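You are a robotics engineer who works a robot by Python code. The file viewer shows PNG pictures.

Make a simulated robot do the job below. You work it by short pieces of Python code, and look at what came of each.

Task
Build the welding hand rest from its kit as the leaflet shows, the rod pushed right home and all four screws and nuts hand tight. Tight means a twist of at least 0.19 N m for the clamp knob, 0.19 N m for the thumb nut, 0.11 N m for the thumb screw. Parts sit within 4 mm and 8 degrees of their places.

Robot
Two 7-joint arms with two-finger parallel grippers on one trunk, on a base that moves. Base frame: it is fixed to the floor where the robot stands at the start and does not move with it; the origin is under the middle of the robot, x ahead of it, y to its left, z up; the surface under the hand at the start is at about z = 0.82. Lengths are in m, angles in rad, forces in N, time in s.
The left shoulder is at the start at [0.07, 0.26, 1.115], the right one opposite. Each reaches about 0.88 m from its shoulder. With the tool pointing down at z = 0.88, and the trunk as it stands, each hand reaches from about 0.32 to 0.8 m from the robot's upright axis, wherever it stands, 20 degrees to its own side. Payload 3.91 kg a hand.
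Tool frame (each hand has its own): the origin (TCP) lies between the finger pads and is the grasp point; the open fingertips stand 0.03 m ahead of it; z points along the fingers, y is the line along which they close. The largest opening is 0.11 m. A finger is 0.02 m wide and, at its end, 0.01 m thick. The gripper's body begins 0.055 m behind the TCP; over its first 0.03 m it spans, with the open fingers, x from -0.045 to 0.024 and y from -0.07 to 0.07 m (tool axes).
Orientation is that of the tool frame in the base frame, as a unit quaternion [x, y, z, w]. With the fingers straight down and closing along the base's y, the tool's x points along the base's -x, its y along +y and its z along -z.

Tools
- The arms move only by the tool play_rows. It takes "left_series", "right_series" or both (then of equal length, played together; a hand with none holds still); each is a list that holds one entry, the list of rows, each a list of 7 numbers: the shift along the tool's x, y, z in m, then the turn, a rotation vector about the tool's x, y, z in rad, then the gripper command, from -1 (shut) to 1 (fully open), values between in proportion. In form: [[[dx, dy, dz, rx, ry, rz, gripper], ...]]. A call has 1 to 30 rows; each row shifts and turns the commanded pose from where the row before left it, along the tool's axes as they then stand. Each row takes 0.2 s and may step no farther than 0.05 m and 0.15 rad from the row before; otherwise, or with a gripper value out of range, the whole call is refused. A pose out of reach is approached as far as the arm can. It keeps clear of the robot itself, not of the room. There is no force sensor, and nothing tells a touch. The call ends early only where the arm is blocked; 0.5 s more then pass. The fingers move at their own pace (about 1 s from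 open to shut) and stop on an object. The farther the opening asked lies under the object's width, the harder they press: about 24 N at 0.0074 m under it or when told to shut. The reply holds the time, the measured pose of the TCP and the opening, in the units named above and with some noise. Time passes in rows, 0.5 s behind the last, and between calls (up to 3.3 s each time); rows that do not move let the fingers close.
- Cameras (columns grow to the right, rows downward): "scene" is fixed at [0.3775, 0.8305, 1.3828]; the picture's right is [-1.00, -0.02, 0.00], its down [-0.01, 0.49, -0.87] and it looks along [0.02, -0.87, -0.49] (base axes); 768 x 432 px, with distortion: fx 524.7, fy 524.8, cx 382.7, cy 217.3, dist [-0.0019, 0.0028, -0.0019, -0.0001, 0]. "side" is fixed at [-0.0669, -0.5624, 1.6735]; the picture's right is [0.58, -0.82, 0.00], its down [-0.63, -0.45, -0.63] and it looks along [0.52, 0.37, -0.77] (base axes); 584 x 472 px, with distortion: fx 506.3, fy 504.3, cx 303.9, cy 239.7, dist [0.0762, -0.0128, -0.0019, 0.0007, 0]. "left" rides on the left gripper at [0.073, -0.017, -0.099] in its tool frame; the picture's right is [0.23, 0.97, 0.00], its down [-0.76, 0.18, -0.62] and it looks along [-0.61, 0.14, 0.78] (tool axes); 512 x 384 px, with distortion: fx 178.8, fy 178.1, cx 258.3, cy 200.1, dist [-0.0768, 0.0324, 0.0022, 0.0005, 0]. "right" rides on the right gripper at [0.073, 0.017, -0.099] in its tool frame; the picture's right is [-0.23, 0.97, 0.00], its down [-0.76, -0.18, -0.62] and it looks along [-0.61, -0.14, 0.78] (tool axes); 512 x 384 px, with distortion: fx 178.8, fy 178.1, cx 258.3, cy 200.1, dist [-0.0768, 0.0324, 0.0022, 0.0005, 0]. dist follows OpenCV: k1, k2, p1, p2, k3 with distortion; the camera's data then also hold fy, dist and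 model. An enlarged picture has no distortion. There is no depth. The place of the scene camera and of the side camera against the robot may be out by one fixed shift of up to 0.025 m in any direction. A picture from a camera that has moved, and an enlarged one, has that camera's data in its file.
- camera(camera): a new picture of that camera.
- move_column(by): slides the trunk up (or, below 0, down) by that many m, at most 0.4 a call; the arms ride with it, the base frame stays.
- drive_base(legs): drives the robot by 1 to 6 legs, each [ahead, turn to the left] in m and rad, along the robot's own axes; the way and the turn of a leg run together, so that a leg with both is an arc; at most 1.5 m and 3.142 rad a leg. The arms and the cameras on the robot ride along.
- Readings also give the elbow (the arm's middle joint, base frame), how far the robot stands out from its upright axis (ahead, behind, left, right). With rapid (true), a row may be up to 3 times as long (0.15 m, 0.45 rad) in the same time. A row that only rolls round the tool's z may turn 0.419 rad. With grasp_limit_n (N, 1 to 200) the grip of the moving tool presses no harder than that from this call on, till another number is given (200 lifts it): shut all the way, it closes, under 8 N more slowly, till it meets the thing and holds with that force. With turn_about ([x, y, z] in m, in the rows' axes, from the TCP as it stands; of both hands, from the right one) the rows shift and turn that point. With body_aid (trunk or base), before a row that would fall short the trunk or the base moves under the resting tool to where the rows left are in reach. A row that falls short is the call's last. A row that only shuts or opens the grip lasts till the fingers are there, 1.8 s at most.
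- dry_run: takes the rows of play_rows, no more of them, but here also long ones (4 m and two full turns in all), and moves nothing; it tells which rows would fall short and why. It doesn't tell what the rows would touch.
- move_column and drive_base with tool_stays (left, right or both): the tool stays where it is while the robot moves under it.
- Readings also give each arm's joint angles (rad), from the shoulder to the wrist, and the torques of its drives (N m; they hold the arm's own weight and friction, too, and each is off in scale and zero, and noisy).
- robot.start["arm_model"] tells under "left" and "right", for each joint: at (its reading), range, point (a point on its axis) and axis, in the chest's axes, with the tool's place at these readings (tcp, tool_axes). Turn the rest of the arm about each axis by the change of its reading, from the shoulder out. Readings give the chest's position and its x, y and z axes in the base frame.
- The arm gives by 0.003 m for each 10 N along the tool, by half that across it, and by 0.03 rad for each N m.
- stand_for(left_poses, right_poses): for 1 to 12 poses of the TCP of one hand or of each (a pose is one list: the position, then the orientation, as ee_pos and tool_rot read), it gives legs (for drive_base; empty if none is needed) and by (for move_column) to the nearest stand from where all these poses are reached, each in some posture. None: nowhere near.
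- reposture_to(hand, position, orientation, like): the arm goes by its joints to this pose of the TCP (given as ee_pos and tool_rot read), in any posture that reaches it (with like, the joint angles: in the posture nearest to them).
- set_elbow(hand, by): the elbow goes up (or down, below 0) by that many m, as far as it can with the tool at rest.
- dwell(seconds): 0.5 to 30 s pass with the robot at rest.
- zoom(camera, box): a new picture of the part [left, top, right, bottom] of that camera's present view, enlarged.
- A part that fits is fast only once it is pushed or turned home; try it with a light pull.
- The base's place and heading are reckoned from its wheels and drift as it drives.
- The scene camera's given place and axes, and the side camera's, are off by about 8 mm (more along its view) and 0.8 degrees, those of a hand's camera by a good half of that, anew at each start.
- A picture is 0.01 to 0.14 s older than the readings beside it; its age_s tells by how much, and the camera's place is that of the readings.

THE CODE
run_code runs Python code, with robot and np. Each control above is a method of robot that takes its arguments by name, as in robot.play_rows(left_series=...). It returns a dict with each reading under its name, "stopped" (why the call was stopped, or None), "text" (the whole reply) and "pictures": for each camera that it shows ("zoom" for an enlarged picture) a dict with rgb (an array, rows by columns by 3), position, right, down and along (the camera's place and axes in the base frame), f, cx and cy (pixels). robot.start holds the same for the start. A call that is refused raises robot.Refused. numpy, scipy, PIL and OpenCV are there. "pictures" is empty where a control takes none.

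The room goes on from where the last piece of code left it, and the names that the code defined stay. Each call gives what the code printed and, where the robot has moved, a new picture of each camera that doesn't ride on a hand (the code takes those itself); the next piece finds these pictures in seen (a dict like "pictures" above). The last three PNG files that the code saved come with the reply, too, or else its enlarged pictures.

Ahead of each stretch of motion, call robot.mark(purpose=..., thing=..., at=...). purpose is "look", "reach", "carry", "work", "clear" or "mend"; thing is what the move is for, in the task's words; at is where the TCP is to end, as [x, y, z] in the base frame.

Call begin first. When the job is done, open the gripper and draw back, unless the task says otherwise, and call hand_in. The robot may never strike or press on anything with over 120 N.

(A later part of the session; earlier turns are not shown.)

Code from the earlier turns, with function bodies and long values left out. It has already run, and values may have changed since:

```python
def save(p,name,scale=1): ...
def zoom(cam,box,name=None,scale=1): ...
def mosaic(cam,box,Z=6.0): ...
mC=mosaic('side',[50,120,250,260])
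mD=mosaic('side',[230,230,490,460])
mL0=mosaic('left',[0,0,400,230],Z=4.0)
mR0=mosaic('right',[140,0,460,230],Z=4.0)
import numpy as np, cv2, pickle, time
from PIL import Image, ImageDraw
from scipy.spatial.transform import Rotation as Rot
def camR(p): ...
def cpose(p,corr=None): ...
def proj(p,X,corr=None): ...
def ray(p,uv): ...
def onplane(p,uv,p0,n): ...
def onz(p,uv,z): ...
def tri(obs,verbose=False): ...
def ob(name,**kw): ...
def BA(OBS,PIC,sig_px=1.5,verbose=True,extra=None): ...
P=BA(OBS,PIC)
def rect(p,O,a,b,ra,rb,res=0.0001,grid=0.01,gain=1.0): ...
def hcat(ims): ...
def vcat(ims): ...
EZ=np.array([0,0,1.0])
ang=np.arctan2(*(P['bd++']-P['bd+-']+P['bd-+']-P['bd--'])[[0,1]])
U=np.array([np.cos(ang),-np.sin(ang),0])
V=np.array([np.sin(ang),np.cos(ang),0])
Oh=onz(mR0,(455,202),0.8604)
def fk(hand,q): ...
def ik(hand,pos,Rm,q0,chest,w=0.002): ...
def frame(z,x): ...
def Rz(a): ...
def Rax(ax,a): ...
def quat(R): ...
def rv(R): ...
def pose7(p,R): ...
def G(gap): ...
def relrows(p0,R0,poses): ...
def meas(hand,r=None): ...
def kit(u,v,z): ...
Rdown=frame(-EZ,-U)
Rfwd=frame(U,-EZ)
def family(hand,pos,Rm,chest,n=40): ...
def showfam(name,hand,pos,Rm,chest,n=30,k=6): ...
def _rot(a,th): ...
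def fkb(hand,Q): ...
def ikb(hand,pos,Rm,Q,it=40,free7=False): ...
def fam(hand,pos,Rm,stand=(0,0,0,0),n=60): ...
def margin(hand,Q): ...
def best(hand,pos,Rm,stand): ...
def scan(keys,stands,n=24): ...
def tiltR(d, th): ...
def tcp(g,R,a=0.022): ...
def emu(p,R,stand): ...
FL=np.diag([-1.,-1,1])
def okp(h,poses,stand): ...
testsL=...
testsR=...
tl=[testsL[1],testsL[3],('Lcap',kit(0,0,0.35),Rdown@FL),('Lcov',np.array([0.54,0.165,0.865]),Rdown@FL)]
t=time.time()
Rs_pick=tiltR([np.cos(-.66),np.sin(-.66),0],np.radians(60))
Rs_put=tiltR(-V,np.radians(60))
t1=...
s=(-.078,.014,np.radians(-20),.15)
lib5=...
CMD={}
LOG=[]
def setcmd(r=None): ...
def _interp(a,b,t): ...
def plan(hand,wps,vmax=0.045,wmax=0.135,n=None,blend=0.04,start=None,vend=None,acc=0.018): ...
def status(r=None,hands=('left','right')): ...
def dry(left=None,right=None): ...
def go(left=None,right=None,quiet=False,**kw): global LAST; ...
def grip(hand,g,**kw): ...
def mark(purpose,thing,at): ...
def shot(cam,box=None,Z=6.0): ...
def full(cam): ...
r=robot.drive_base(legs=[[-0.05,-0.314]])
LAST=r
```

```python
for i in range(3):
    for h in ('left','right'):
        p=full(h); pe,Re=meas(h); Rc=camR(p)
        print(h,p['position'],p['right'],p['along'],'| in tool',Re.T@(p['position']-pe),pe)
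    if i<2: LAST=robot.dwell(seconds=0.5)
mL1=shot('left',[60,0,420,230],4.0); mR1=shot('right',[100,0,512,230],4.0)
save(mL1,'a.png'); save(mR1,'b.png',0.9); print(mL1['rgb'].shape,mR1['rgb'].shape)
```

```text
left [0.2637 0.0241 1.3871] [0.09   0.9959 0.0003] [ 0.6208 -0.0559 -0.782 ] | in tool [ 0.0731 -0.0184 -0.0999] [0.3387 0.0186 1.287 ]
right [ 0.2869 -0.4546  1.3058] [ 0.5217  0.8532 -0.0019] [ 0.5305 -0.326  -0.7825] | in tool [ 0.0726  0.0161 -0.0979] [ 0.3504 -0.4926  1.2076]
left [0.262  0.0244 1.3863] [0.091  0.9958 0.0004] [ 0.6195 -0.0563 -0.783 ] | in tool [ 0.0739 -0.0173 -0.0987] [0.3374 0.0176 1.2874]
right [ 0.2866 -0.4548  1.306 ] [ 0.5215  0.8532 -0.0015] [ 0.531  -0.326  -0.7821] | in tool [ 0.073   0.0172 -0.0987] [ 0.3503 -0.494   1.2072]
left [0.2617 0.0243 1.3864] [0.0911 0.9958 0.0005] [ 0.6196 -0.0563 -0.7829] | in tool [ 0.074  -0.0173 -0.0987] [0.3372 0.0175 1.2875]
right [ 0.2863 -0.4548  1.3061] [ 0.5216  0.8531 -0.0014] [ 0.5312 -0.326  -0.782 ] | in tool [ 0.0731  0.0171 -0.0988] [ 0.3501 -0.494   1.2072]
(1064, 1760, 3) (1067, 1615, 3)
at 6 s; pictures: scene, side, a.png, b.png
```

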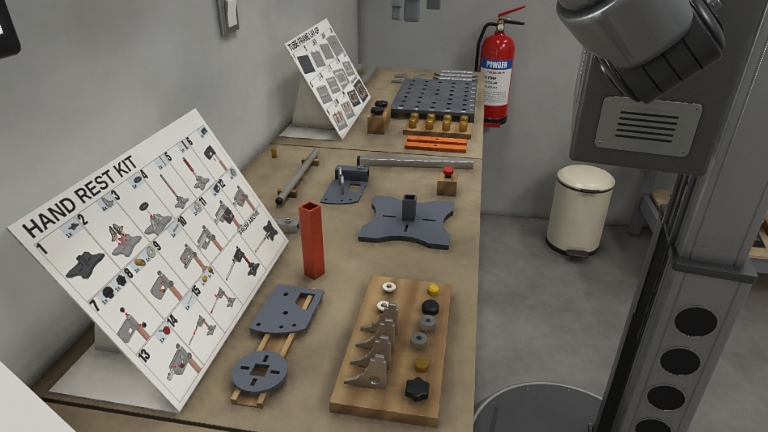

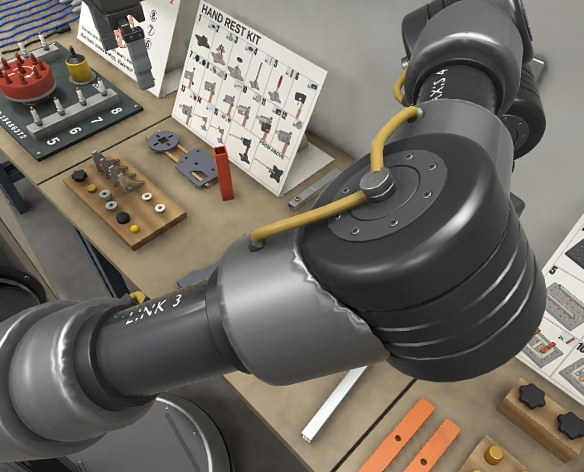

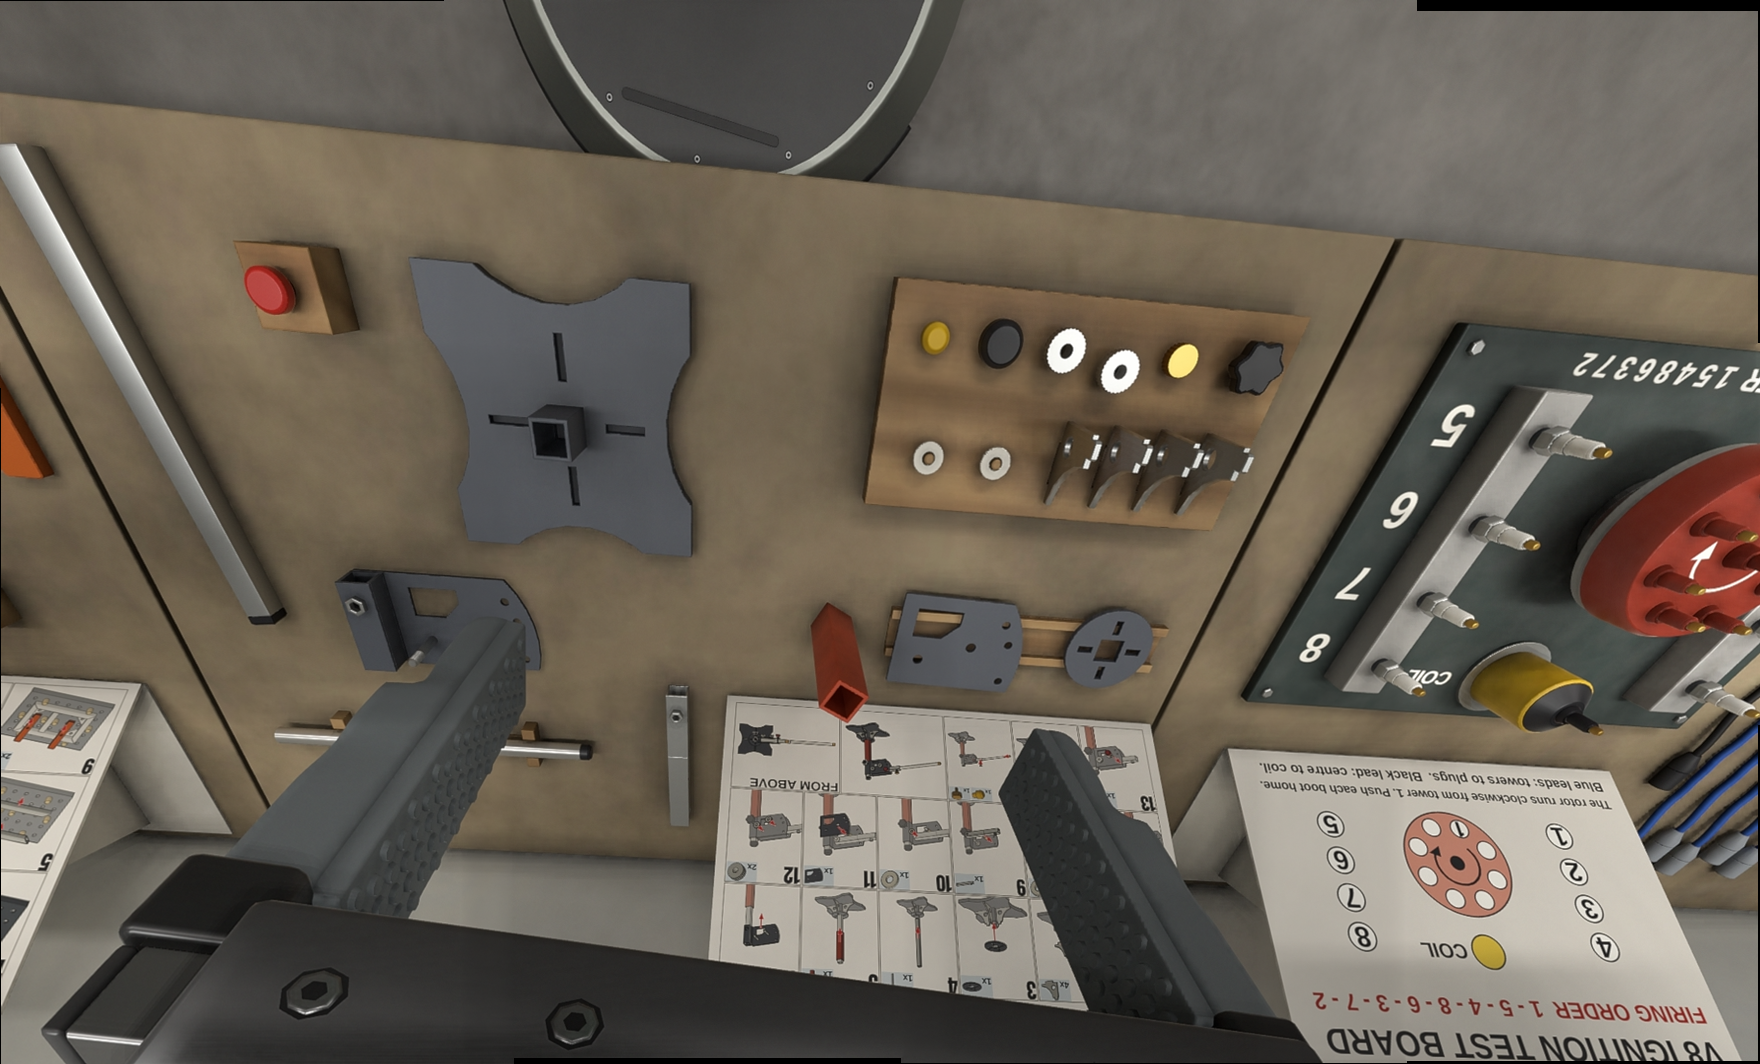

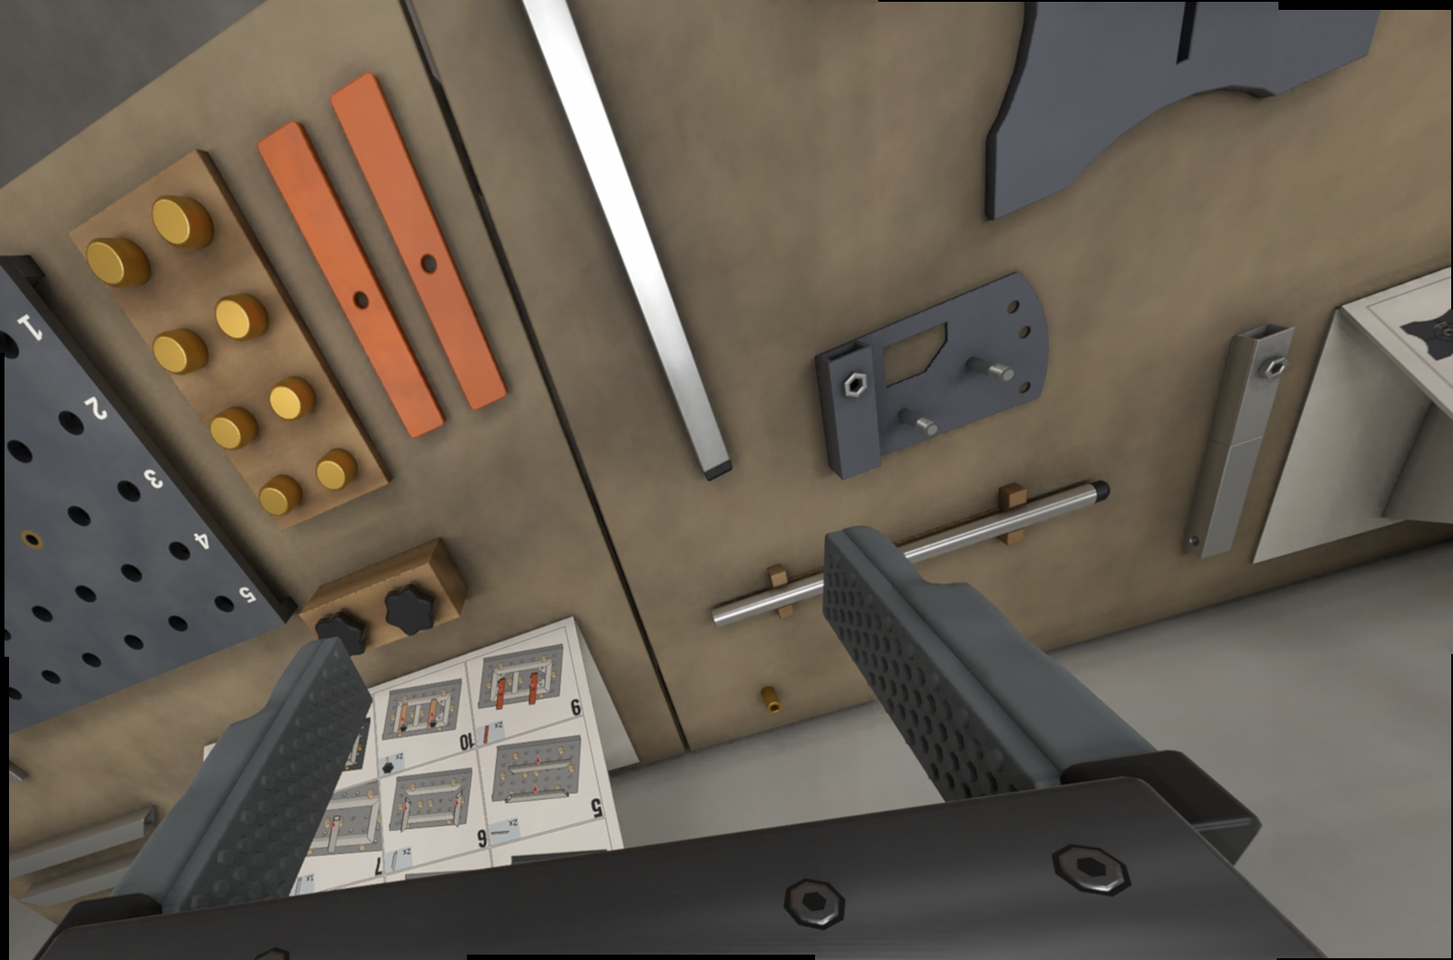

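```python
lib6=r'''
from scipy.ndimage import map_coordinates
from scipy.optimize import minimize
def grads(p,sig=1.0):
    k='_g%.1f'%sig
    if k not in p:
        im=np.sqrt(p['rgb'].astype(np.float32)+4); im=cv2.GaussianBlur(im,(0,0),sig)
        p[k]=np.concatenate([cv2.Sobel(im,cv2.CV_32F,1,0,ksize=1),cv2.Sobel(im,cv2.CV_32F,0,1,ksize=1)],2)*(sig/2)
    return p[k]
def samp(img,uv):
    h,w=img.shape[:2]; u=np.clip(uv[...,0],0,w-1.001); v=np.clip(uv[...,1],0,h-1.001)
    i=u.astype(int); j=v.astype(int); a=(u-i)[...,None]; b=(v-j)[...,None]
    o=(img[j,i]*(1-a)+img[j,i+1]*a)*(1-b)+(img[j+1,i]*(1-a)+img[j+1,i+1]*a)*b
    return o*((uv[...,0]>=2)&(uv[...,0]<w-2)&(uv[...,1]>=2)&(uv[...,1]<h-2))[...,None]
def poly(pts,closed=True,step=0.0008,trim=0.0):
    pts=np.asarray(pts,float); X=[];T=[]
    for a,b in zip(pts,np.roll(pts,-1,0)) if closed else zip(pts[:-1],pts[1:]):
        L=np.linalg.norm(b-a); n=max(int((L-2*trim)/step),1)
        for t in (trim+(np.arange(n)+.5)/n*(L-2*trim))/L: X.append(a+(b-a)*t); T.append((b-a)/L)
    return np.concatenate([X,T],1)
def circ(c,r,a=(1,0,0),b=(0,1,0),n=36,rng=(0,2*np.pi)):
    t=rng[0]+(np.arange(n)+.5)/n*(rng[1]-rng[0]); a=np.asarray(a,float); b=np.asarray(b,float)
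    return np.concatenate([np.asarray(c)+r*(np.outer(np.cos(t),a)+np.outer(np.sin(t),b)),np.outer(-np.sin(t),a)+np.outer(np.cos(t),b)],1)
def rectm(a,b,c=(0,0,0)): return poly(np.array([[-a,-b,0],[a,-b,0],[a,b,0],[-a,b,0]])+c,trim=0.0003)
def xf(M,R,t): return np.concatenate([M[:,:3]@R.T+t,M[:,3:]@R.T],1)
def pm(p,M):
    uv=proj(p,M[:,:3]); d=proj(p,M[:,:3]+1e-4*M[:,3:])-uv; L=np.linalg.norm(d,axis=1); d=d/np.maximum(L,1e-9)[:,None]
    return uv,np.stack([-d[:,1],d[:,0]],1),L
def escore(g,uv,n):
    s=samp(g,uv); e=np.linalg.norm(s[...,:3]*n[...,:1]+s[...,3:]*n[...,1:],axis=-1); return np.sqrt(e+0.01)
def match2d(p,M,rng=10,sig=1.0):
    uv,n,L=pm(p,M); g=grads(p,sig); h,w=p['rgb'].shape[:2]
    if not((uv[:,0]>5)&(uv[:,0]<w-5)&(uv[:,1]>5)&(uv[:,1]<h-5)).all(): return None,0,0
    wt=L/L.sum(); o=np.arange(-rng,rng+.1,1.0); O=np.stack(np.meshgrid(o,o),-1).reshape(-1,2)
    S=escore(g,uv[None]+O[:,None],n[None])@wt; d=O[S.argmax()]
    for st in (0.33,0.1):
        o=np.arange(-3,3.1)*st; O2=d+np.stack(np.meshgrid(o,o),-1).reshape(-1,2); S2=escore(g,uv[None]+O2[:,None],n[None])@wt; d=O2[S2.argmax()]
    return d,S2.max(),S2.max()/np.median(S)
def overlay(p,Ms,pad=30,size=500,gain=1.3,cols=((0,255,0),(255,0,255),(0,200,255),(255,255,0)),box=None,step=1):
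    if not isinstance(Ms,list): Ms=[Ms]
    uvs=[proj(p,M[:,:3]) for M in Ms]; al=np.concatenate(uvs); h,w=p['rgb'].shape[:2]
    x0,y0,x1,y1=box if box is not None else (int(max(al[:,0].min()-pad,0)),int(max(al[:,1].min()-pad,0)),int(min(al[:,0].max()+pad,w)),int(min(al[:,1].max()+pad,h)))
    if x1-x0<5 or y1-y0<5: return Image.new('RGB',(20,20))
    s=size/max(x1-x0,y1-y0); im=np.clip(255*(p['rgb'][y0:y1,x0:x1]/255.)**(1/gain),0,255).astype(np.uint8)
    im=Image.fromarray(im).resize((int((x1-x0)*s),int((y1-y0)*s)),Image.BICUBIC); d=ImageDraw.Draw(im)
    for k,uv in enumerate(uvs):
        for u,v in (uv[::step]-[x0,y0]+0.5)*s-0.5: d.rectangle([u-0.4,v-0.4,u+0.6,v+0.6],fill=cols[k%len(cols)])
    return im
def boxfor(cam,X,pad=6):
    """box in the camera's plain picture round the points X"""
    p=full(cam); R,t=cpose(p); Y=(np.asarray(X,float).reshape(-1,3)-t)@R; Y=Y[Y[:,2]>0.01]
    uv=cv2.projectPoints(Y,np.zeros(3),np.zeros(3),np.array([[p['f'],0,p['cx']],[0,p.get('fy',p['f']),p['cy']],[0,0,1.]]),np.asarray(p.get('dist',np.zeros(5)),float))[0][:,0]
    H,W=p['rgb'].shape[:2]
    return [max(uv[:,0].min()-pad,0),max(uv[:,1].min()-pad,0),min(uv[:,0].max()+pad,W),min(uv[:,1].max()+pad,H)]
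def look(cam,X,Z=6.0,pad=8):
    b=boxfor(cam,X,pad); W,H={'scene':(768,432),'side':(584,472)}.get(cam,(512,384))
    for i,(full_,sz) in enumerate(((W,W/Z),(H,H/Z))):
        n=max(1,int(np.ceil((b[2+i]-b[i]-0.1*sz)/(0.9*sz)))); tot=(0.9*n+0.1)*sz; c=(b[i]+b[2+i])/2
        b[i]=float(np.clip(c-tot/2,0,max(full_-tot,0))); b[2+i]=min(b[i]+tot-1,full_)
    return shot(cam,b,Z)
def cube(c,r): return np.asarray(c)+np.array([[a,b,d] for a in(-1,1) for b in(-1,1) for d in(-1,1)])*r
'''
open('lib6.py','w').write(lib6); exec(lib6)
RK=np.stack([U,V,EZ],1)
LM={}  # name: [center, shape(relative, world axes)]
def lm(name,c,M,R=RK): LM[name]=[np.array(c,float),xf(M,R,np.zeros(3))]
for k,(a,b) in enumerate([(1,0),(0,1),(-1,0),(0,-1)]):
    lm('slot%d'%k,kit(.042*a,.042*b,0),rectm(.014,.0029) if a else rectm(.0029,.014))
for a in (1,-1):
    for b in (1,-1):
        lm('bc%+d%+d'%(a,b),kit(.09*a,.09*b,0),poly([[-.03*a,0,0],[0,0,0],[0,-.03*b,0]],closed=False,trim=.001))
        lm('bd%+d%+d'%(a,b),P['bd'+'+-'[a<0]+'+-'[b<0]],poly([[-.03*a,0,0],[0,0,0],[0,-.03*b,0]],closed=False,trim=.001))
lm('sock',kit(0,0,.05),np.concatenate([rectm(.0129,.0129),rectm(.0104,.0104)]))
for k,r_ in (('p',.0044),('s',.0044),('1',.0034),('2',.0034),('3',.0034)): lm('cv_'+k,P['cv_'+k],circ([0,0,0],r_))
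for k in '123': lm('hd_'+k,P['hd_'+k],circ([0,0,0],.0034))
Od=np.array([0.5607,0.2987,0.8393])
lm('dsq',Od,rectm(.0105,.0105))
for k,(a,b) in enumerate([(1,0),(0,1),(-1,0),(0,-1)]): lm('dslot%d'%k,Od+RK@[.022*a,.022*b,0],rectm(.0064,.0029) if a else rectm(.0029,.0064))
lm('nut1',P['nut1'],np.concatenate([circ([0,0,0],.0042),circ([0,0,0],.0125,n=60)])); lm('nut2',P['nut2'],LM['nut1'][1],np.eye(3))
lm('tscrew',P['tscrew'],circ([0,0,0],.0098,n=60))
win=np.array([[0,0,0],[0,.04,0],[.012,.04,0],[.026,.026,0],[.026,0,0]])
lm('hwin',Oh+RK@[-.0057,.030,0],poly(win,trim=.0005))
Rcv=RK@Rz(np.radians(-1.9)); lm('cwin',P['cv_p']+RK@[-.048,-.0083,0],poly(win,trim=.0005),Rcv)
slc=np.mean([P['sl_t'+k] for k in ('-y','+x','+y','-x')],0); a_=P['sl_t+x']-P['sl_t-y']+P['sl_t+y']-P['sl_t-x']; slang=np.arctan2(a_[1],a_[0]); print(slc,np.degrees(slang))
lm('sleeve',slc,np.concatenate([rectm(.0129,.0129),rectm(.0105,.0105)]),Rz(slang))
mS1=shot('scene',[225,140,475,425]); 
PICS=dict(mS1=mS1,mC=mC,mD=mD,mL0=mL0,mR0=mR0,mL1=mL1,mR1=mR1)
STAND=dict(mL0=0,mR0=0,mL1=1,mR1=1)
for k,p in PICS.items():
    out={}
    for n,(c,M) in LM.items():
        d,s,q=match2d(p,xf(M,np.eye(3),c),rng=8)
        if d is not None: out[n]=(np.round(d,1).tolist(),round(s,2),round(q,2))
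    print(k,out)
```

```text
([0.2, -1.5], np.float64(1.26), np.float64(3.42)), 'slot2': ([0.1, -1.5], np.float64(1.52), np.float64(2.38)), 'slot3': ([9.3, 9.3], np.float64(0.25), np.float64(1.48)), 'bc+1+1': ([1.2, -1.4], np.float64(1.02), np.float64(3.49)), 'bd+1+1': ([-0.7, 0.4], np.float64(1.03), np.float64(2.86)), 'bc+1-1': ([1.4, -1.1], np.float64(0.68), np.float64(2.43)), 'bd+1-1': ([2.1, -1.9], np.float64(0.69), np.float64(2.32)), 'bc-1+1': ([-2.0, -2.0], np.float64(1.07), np.float64(3.03)), 'bd-1+1': ([-0.2, 0.0], np.float64(1.1), np.float64(2.85)), 'bc-1-1': ([0.9, -1.4], np.float64(0.68), np.float64(2.06)), 'bd-1-1': ([3.1, -1.2], np.float64(0.59), np.float64(1.96)), 'sock': ([0.1, -0.2], np.float64(1.16), np.float64(1.77)), 'cv_p': ([0.3, -0.1], np.float64(1.44), np.float64(3.06)), 'cv_s': ([0.1, 0.0], np.float64(1.51), np.float64(3.14)), 'cv_1': ([-0.3, 0.1], np.float64(1.54), np.float64(3.27)), 'cv_2': ([-0.2, -0.8], np.float64(1.56), np.float64(3.16)), 'cv_3': ([0.3, 0.4], np.float64(1.35), np.float64(2.72)), 'hd_1': ([-0.1, 0.7], np.float64(1.56), np.float64(3.03)), 'hd_2': ([-0.2, 0.3], np.float64(1.57), np.float64(3.08)), 'hd_3': ([-0.4, 0.1], np.float64(1.58), np.float64(3.07)), 'dsq': ([0.6, 1.1], np.float64(1.19), np.float64(2.79)), 'dslot0': ([1.1, 1.0], np.float64(1.45), np.float64(3.32)), 'dslot1': ([0.6, 0.7], np.float64(1.36), np.float64(2.96)), 'dslot2': ([0.1, 1.0], np.float64(1.36), np.float64(3.02)), 'dslot3': ([0.4, 1.3], np.float64(1.44), np.float64(3.11)), 'nut1': ([0.3, -0.3], np.float64(0.83), np.float64(2.35)), 'nut2': ([-0.2, -0.6], np.float64(0.82), np.float64(2.26)), 'tscrew': ([-0.9, 1.6], np.float64(0.76), np.float64(2.05)), 'hwin': ([-0.2, 1.0], np.float64(1.01), np.float64(2.38)), 'cwin': ([0.4, 0.0], np.float64(1.22), np.float64(2.3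)), 'sleeve': ([-1.0, -0.4], np.float64(1.13), np.float64(1.67))}
mC {'bc+1+1': ([1.6, 1.8], np.float64(0.71), np.float64(2.15)), 'bd+1+1': ([-0.2, -1.6], np.float64(0.61), np.float64(1.93)), 'bd+1-1': ([-1.3, 0.1], np.float64(0.93), np.float64(2.5)), 'bd-1+1': ([-2.2, -1.3], np.float64(0.81), np.float64(2.1)), 'bd-1-1': ([-1.3, 1.0], np.float64(1.17), np.float64(2.32)), 'cv_p': ([-0.7, 0.1], np.float64(1.52), np.float64(2.89)), 'cv_s': ([-0.8, 0.2], np.float64(1.67), np.float64(3.24)), 'cv_1': ([-0.3, 0.2], np.float64(1.4), np.float64(2.97)), 'cv_2': ([-0.5, -0.1], np.float64(1.58), np.float64(3.68)), 'cv_3': ([-1.1, 0.3], np.float64(1.45), np.float64(2.89)), 'hd_2': ([5.9, -2.0], np.float64(0.24), np.float64(1.2)), 'hd_3': ([7.2, 4.2], np.float64(0.25), np.float64(1.2)), 'dsq': ([-2.3, -0.6], np.float64(1.4), np.float64(2.6)), 'dslot0': ([-2.5, -0.4], np.float64(1.64), np.float64(3.55)), 'dslot1': ([-2.1, -0.6], np.float64(1.56), np.float64(2.95)), 'dslot2': ([-2.2, -0.7], np.float64(1.63), np.float64(3.58)), 'dslot3': ([-2.5, -0.6], np.float64(1.54), np.float64(3.38)), 'nut1': ([-1.0, 0.0], np.float64(1.29), np.float64(2.98)), 'nut2': ([-0.6, 0.3], np.float64(1.2), np.float64(2.95)), 'tscrew': ([-1.3, 0.0], np.float64(0.94), np.float64(2.28)), 'cwin': ([-0.9, 0.3], np.float64(1.33), np.float64(2.23)), 'sleeve': ([-0.2, -0.6], np.float64(1.25), np.float64(1.76))}
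mD {'slot0': ([1.6, 7.8], np.float64(0.36), np.float64(1.32)), 'slot3': ([7.7, -2.9], np.float64(0.53), np.float64(1.36)), 'bc+1+1': ([1.8, 1.9], np.float64(0.75), np.float64(2.17)), 'bc+1-1': ([7.3, 0.2], np.float64(0.22), np.float64(1.07)), 'hd_1': ([-7.1, -1.5], np.float64(0.47), np.float64(1.36)), 'hd_2': ([-5.1, -3.7], np.float64(0.23), np.float64(1.21)), 'hd_3': ([4.6, 3.3], np.float64(0.25), np.float64(1.21)), 'hwin': ([-0.1, 0.4], np.float64(0.91), np.float64(1.78))}
mL0 {'slot0': ([-2.3, -0.8], np.float64(1.49), np.float64(3.27)), 'slot1': ([-2.0, -0.3], np.float64(1.28), np.float64(2.41)), 'slot2': ([-2.2, 0.2], np.float64(1.46), np.float64(3.51)), 'slot3': ([-1.8, -2.2], np.float64(0.94), np.float64(1.43)), 'bc+1+1': ([-2.6, -1.8], np.float64(0.88), np.float64(1.74)), 'bd+1+1': ([0.1, -0.6], np.float64(0.62), np.float64(1.93)), 'bc+1-1': ([-1.7, -1.3], np.float64(0.58), np.float64(1.75)), 'bd+1-1': ([0.1, -0.5], np.float64(0.85), np.float64(2.57)), 'bc-1+1': ([-3.5, 1.9], np.float64(1.18), np.float64(1.91)), 'bd-1+1': ([0.0, 0.3], np.float64(0.61), np.float64(1.78)), 'bd-1-1': ([0.2, 0.4], np.float64(0.94), np.float64(2.38)), 'sock': ([-1.6, 0.2], np.float64(1.13), np.float64(1.77)), 'cv_p': ([-0.7, -0.1], np.float64(1.44), np.float64(3.01)), 'cv_s': ([-0.5, -0.3], np.float64(1.51), np.float64(3.62)), 'cv_1': ([-0.7, -0.4], np.float64(1.51), np.float64(3.58)), 'cv_2': ([-0.7, -0.2], np.float64(1.59), np.float64(3.69)), 'cv_3': ([-0.1, -0.2], np.float64(1.21), np.float64(3.07)), 'hd_1': ([0.0, 0.2], np.float64(1.37), np.float64(2.68)), 'hd_2': ([-0.1, 0.3], np.float64(1.35), np.float64(2.68)), 'hd_3': ([-0.1, 0.9], np.float64(1.38), np.float64(2.68)), 'dsq': ([0.2, -0.4], np.float64(1.31), np.float64(2.41)), 'dslot0': ([0.3, -0.4], np.float64(1.5), np.float64(2.52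)), 'dslot1': ([0.1, -0.3], np.float64(1.53), np.float64(2.58)), 'dslot2': ([0.1, -0.2], np.float64(1.45), np.float64(2.57)), 'dslot3': ([0.3, -0.3], np.float64(1.5), np.float64(2.71)), 'nut1': ([-0.2, -0.1], np.float64(1.98), np.float64(3.37)), 'nut2': ([-0.6, 0.1], np.float64(1.99), np.float64(3.47)), 'tscrew': ([0.0, 0.2], np.float64(1.77), np.float64(2.66)), 'hwin': ([1.1, 0.7], np.float64(1.01), np.float64(2.11)), 'cwin': ([-0.2, -0.4], np.float64(1.31), np.float64(2.38)), 'sleeve': ([-0.1, 0.7], np.float64(1.35), np.float64(1.72))}
mR0 {'hd_1': ([0.2, 0.4], np.float64(1.01), np.float64(2.56)), 'hd_2': ([0.6, -0.2], np.float64(1.05), np.float64(2.34)), 'hd_3': ([0.1, 0.1], np.float64(1.04), np.float64(2.31)), 'hwin': ([1.3, -1.2], np.float64(0.89), np.float64(1.9))}
mL1 {'slot0': ([-2.9, -1.6], np.float64(1.38), np.float64(2.58)), 'slot1': ([-3.0, -1.3], np.float64(1.21), np.float64(2.48)), 'slot2': ([-3.0, -1.2], np.float64(1.44), np.float64(2.56)), 'slot3': ([-3.2, -1.6], np.float64(1.27), np.float64(2.27)), 'bc+1+1': ([-4.0, -2.2], np.float64(0.87), np.float64(1.88)), 'bd+1+1': ([-1.0, -1.2], np.float64(0.62), np.float64(1.95)), 'bc+1-1': ([-2.2, -2.4], np.float64(0.65), np.float64(1.96)), 'bd+1-1': ([-1.4, -1.7], np.float64(1.14), np.float64(2.49)), 'bc-1+1': ([-3.7, 0.1], np.float64(1.19), np.float64(2.23)), 'bd-1+1': ([-0.3, -0.9], np.float64(0.62), np.float64(1.81)), 'bc-1-1': ([-1.8, -0.2], np.float64(0.81), np.float64(2.25)), 'bd-1-1': ([-1.3, -2.0], np.float64(1.19), np.float64(2.32)), 'sock': ([-2.8, -1.5], np.float64(1.1), np.float64(1.85)), 'cv_p': ([-1.6, -0.8], np.float64(1.37), np.float64(3.19)), 'cv_s': ([-1.6, -0.8], np.float64(1.44), np.float64(3.79)), 'cv_1': ([-1.8, -0.8], np.float64(1.51), np.float64(3.53)), 'cv_2': ([-1.6, -0.8], np.float64(1.49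), np.float64(3.73)), 'cv_3': ([-1.3, -0.8], np.float64(1.22), np.float64(3.32)), 'hd_1': ([-0.8, -0.6], np.float64(0.69), np.float64(1.85)), 'hd_2': ([-2.3, -2.3], np.float64(0.73), np.float64(2.12)), 'hd_3': ([-2.2, -0.8], np.float64(1.13), np.float64(3.25)), 'dsq': ([-0.8, -1.1], np.float64(1.3), np.float64(2.37)), 'dslot0': ([-0.9, -1.1], np.float64(1.48), np.float64(2.47)), 'dslot1': ([-1.0, -1.0], np.float64(1.52), np.float64(2.56)), 'dslot2': ([-0.9, -0.9], np.float64(1.48), np.float64(2.51)), 'dslot3': ([-0.9, -1.0], np.float64(1.49), np.float64(2.62)), 'nut1': ([-1.1, -1.3], np.float64(2.11), np.float64(3.46)), 'nut2': ([-1.4, -1.0], np.float64(2.03), np.float64(3.35)), 'tscrew': ([-0.8, -0.9], np.float64(1.89), np.float64(2.8)), 'hwin': ([-2.0, -0.8], np.float64(0.82), np.float64(2.12)), 'cwin': ([-1.2, -1.1], np.float64(1.28), np.float64(2.49)), 'sleeve': ([-1.6, -0.5], np.float64(1.39), np.float64(1.91))}
mR1 {'bc+1-1': ([1.6, 0.7], np.float64(0.98), np.float64(2.07)), 'hd_1': ([2.1, 3.2], np.float64(1.08), np.float64(3.15)), 'hd_2': ([2.4, 3.0], np.float64(1.13), np.float64(3.12)), 'hd_3': ([2.1, 3.5], np.float64(1.15), np.float64(3.18)), 'hwin': ([2.3, 2.7], np.float64(0.91), np.float64(2.1))}
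at 6 s; pictures: 442_zoom.png, 443_zoom.png, 444_zoom.png
```

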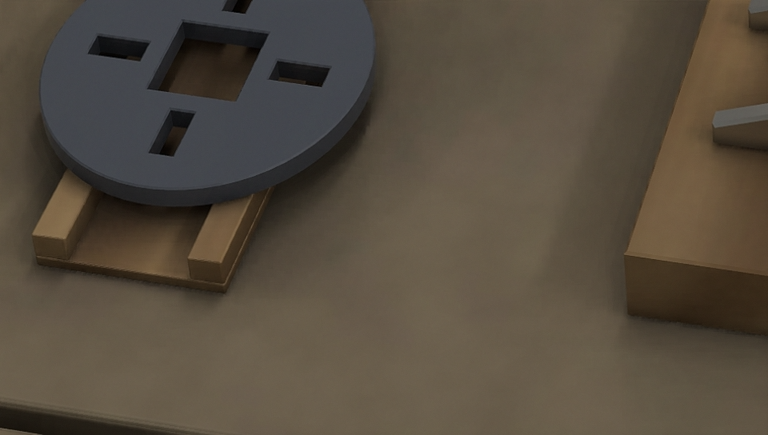

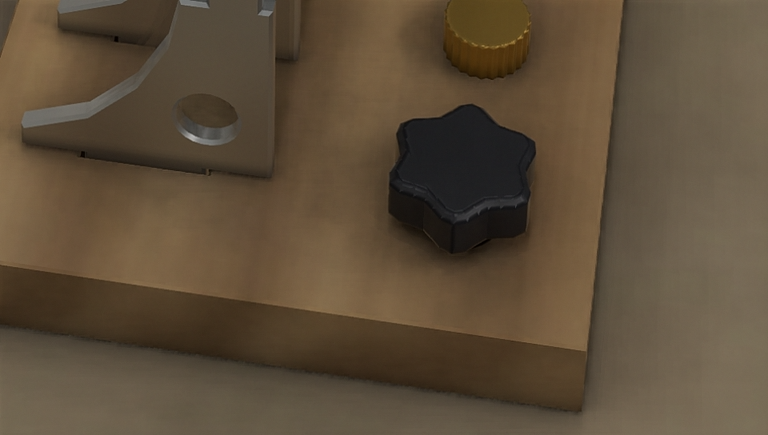

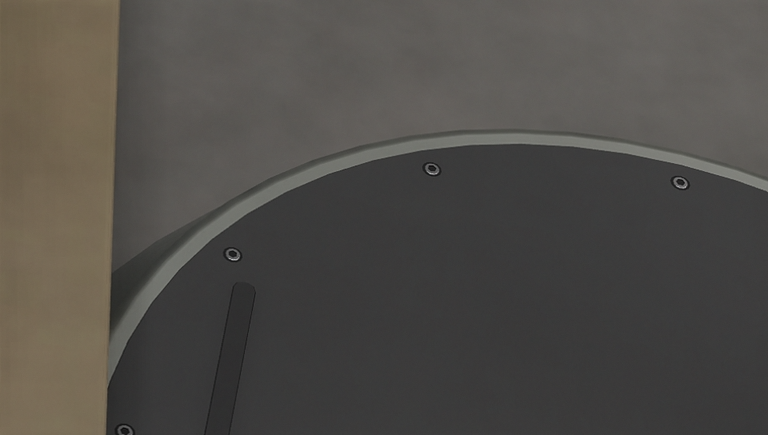

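```python
setcmd(LAST)
def yawR(a): return frame(-EZ,[np.cos(a),np.sin(a),0])   # tool down, tool x at heading a
aU=-ang
def yaw_wps(p0,p1,a0,a1,g0,g1,n=6):
    return [(p0+(p1-p0)*t,yawR(a0+(a1-a0)*t),g0+(g1-g0)*t,0.01) for t in np.linspace(0,1,n+1)[1:]]
gs0=np.array([0.3711,0.229,0.843])+V*0.0025-U*0.0015
pL=gs0+U*0.013+EZ*(0.058+0.03+0.03)
aL0=np.arctan2(CMD['left'][1][1,0],CMD['left'][1][0,0])-2*np.pi; aR0=np.arctan2(CMD['right'][1][1,0],CMD['right'][1][0,0])-2*np.pi; print(aL0,aR0)
postc=np.array([0.3155,-0.4255,0.8335]); apost=np.radians(-3.0)
pR=postc+EZ*0.125
PL=plan('left',yaw_wps(CMD['left'][0],pL,aL0,aU,1,G(0.024)))
PR=plan('right',yaw_wps(CMD['right'][0],pR,aR0,apost,1,G(0.05)))
n=max(len(PL),len(PR)); print(len(PL),len(PR))
PL=plan('left',yaw_wps(CMD['left'][0],pL,aL0,aU,1,G(0.024)),n=n)
txt=dry(PL[:30],PR[:30]); print(txt)
if txt.startswith('every') and n<=30:
    mark('reach','gusset and post',pL); go(PL,PR)
```

```text
-3.461036951125781 -3.461036951125781
28 29
left hand would fall short: row 17 (row 17: joint 3, 4 at its end (1 is at the shoulder); short by 0.009 m and 0.07 rad; another posture of the arm reaches the last pose; with body_aid the robot looks for a place from which the rows are in reach)
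at 6 s; pictures: scene, side
```

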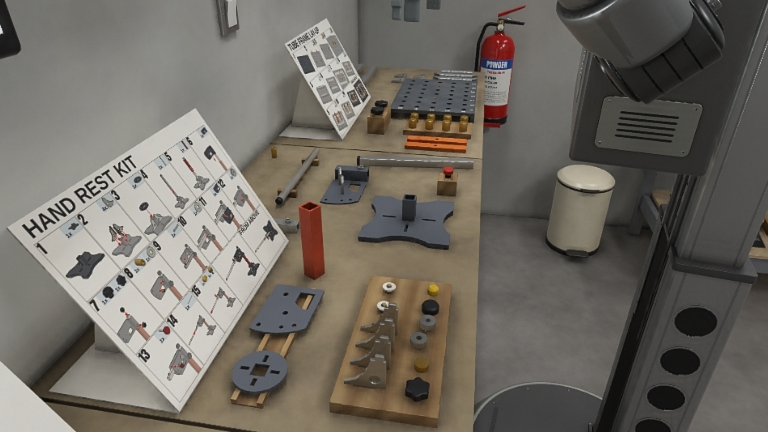

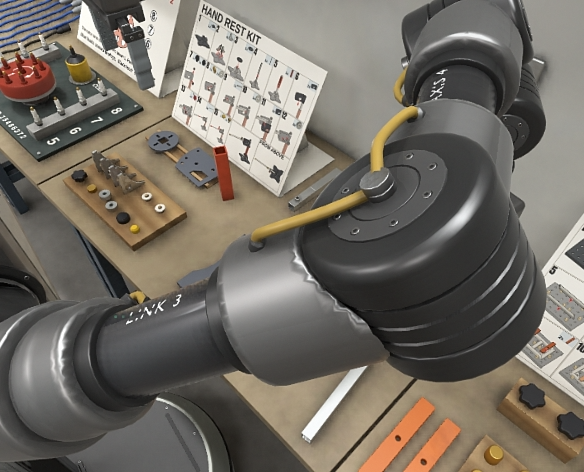

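```python
def sim(hand,poses,q=None,r=None,stand=None,show=4):
    r=LAST if r is None else r
    Rb=np.array(r['chest axes']).T; c=np.array(r['chest position'])
    if stand is not None: Rb=Rz(stand[2]); c=np.array([stand[0],stand[1],1.1137+stand[3]])
    Q=np.array([r[hand+'_joint angles'] if q is None else q],float); out=[]
    for p,R,g in poses:
        Q,e,pts=ikb(hand,Rb.T@(p-c),Rb.T@R,Q,it=15); out.append(np.concatenate([Q[0],e*1000,Rb@pts[0,3]+c]))
    out=np.array(out)
    if show: 
        with np.printoptions(precision=2): print(out[list(range(show-1,len(out)-1,show))+[-1]])
    return out
o=sim('left',PL); o=sim('right',PR)
def bow(p0,p1,a0,a1,g0,g1,off,n=8):
    return [(p0+(p1-p0)*t+np.asarray(off)*4*t*(1-t),yawR(a0+(a1-a0)*t),g0+(g1-g0)*t,0.02) for t in np.linspace(0,1,n+1)[1:]]
for off in ([0.05,-0.03,-0.03],[0.08,-0.03,0],[0.03,-0.05,-0.05]):
    PL=plan('left',bow(CMD['left'][0],pL,aL0,aU,1,G(0.024),off),n=29); print(off,len(PL),dry(PL))
Image.new('RGB',(8,8)).save('a.png')
```

```text
[[ 2.3   0.47 -1.51  2.24 -1.43  0.75 -2.5   0.    0.39  0.29  1.5 ]
 [ 2.21  0.56 -1.54  2.38 -1.4   0.64 -1.95  0.    0.41  0.31  1.47]
 [ 2.12  0.65 -1.61  2.49 -1.39  0.5  -1.45  0.    0.42  0.34  1.43]
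 [ 2.54  0.46 -2.56  2.51 -0.68  0.22 -1.11  1.48  0.35  0.31  1.54]
 [ 2.39  0.57 -2.56  2.51 -0.79  0.14 -0.69 18.93  0.39  0.34  1.48]
 [ 2.2   0.73 -2.56  2.49 -0.89 -0.1  -0.31  0.    0.41  0.38  1.41]
 [ 2.09  0.83 -2.56  2.44 -0.92 -0.19 -0.07  0.    0.42  0.41  1.37]
 [ 2.08  0.84 -2.56  2.44 -0.92 -0.2  -0.05  0.    0.42  0.41  1.37]]
[[ 2.29  0.65 -2.18  1.67 -1.38  0.53  2.09  0.    0.11 -0.54  1.46]
 [ 2.25  0.66 -2.22  1.77 -1.28  0.47  1.67  0.    0.11 -0.54  1.45]
 [ 2.21  0.67 -2.26  1.85 -1.18  0.4   1.23  0.    0.12 -0.55  1.43]
 [ 2.16  0.66 -2.31  1.9  -1.09  0.32  0.77  0.    0.13 -0.55  1.42]
 [ 2.1   0.63 -2.36  1.94 -1.    0.24  0.3   0.    0.14 -0.55  1.41]
 [ 2.04  0.6  -2.41  1.96 -0.92  0.16 -0.19  0.    0.16 -0.54  1.39]
 [ 1.99  0.57 -2.45  1.96 -0.86  0.1  -0.55  0.    0.17 -0.54  1.38]
 [ 1.98  0.57 -2.45  1.96 -0.85  0.1  -0.57  0.    0.17 -0.54  1.37]]
[0.05, -0.03, -0.03] 29 every row is in reach
[0.08, -0.03, 0] 29 every row is in reach
[0.03, -0.05, -0.05] 29 every row is in reach
at 6 s; pictures: scene, side, a.png
```

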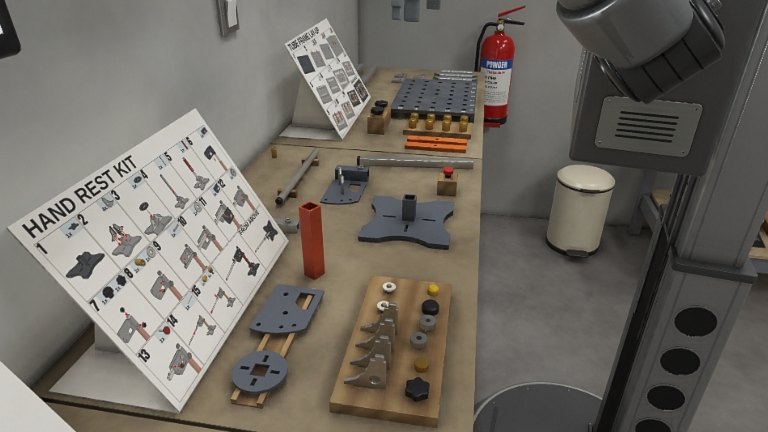

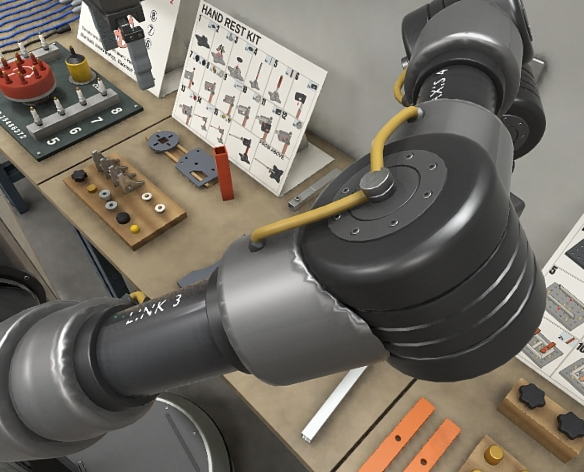

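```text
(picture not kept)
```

```python
PL=plan('left',bow(CMD['left'][0],pL,aL0,aU,1,G(0.024),[0.05,-0.03,-0.03]),n=29)
mark('reach','gusset and post',pL); r=go(PL,PR); print(r['left_elbow'],r['right_elbow'],r['left_joint torques'])
mL2=shot('left',[60,0,460,235],4.0); mR2=shot('right',[60,0,460,235],4.0)
save(mL2,'a.png',0.85); save(mR2,'b.png',0.7)
```

```text
left p [0.3845 0.2304 0.961 ] err mm [1.6 0.8 0. ] mrad [ 2.  -0.2  1.5] gap 0.0243 q [1.864, 0.972, -2.194, 2.436, -1.196, -0.173, -0.033]
right p [ 0.3156 -0.4255  0.9591] err mm [0.1 0.  0.6] mrad [-2.   0.1  0.4] gap 0.0514 q [1.841, 0.672, -2.18, 1.95, -1.091, 0.04, -0.616]
clock 11.8 chest [-0.0472, 0.0081, 1.2661] stopped None
[0.4085, 0.4428, 1.3155] [0.1579, -0.5613, 1.3346] [13.87, -3.22, 4.73, -0.11, -0.07, -0.09, -0.11]
at 12 s; pictures: scene, side, a.png, b.png
```

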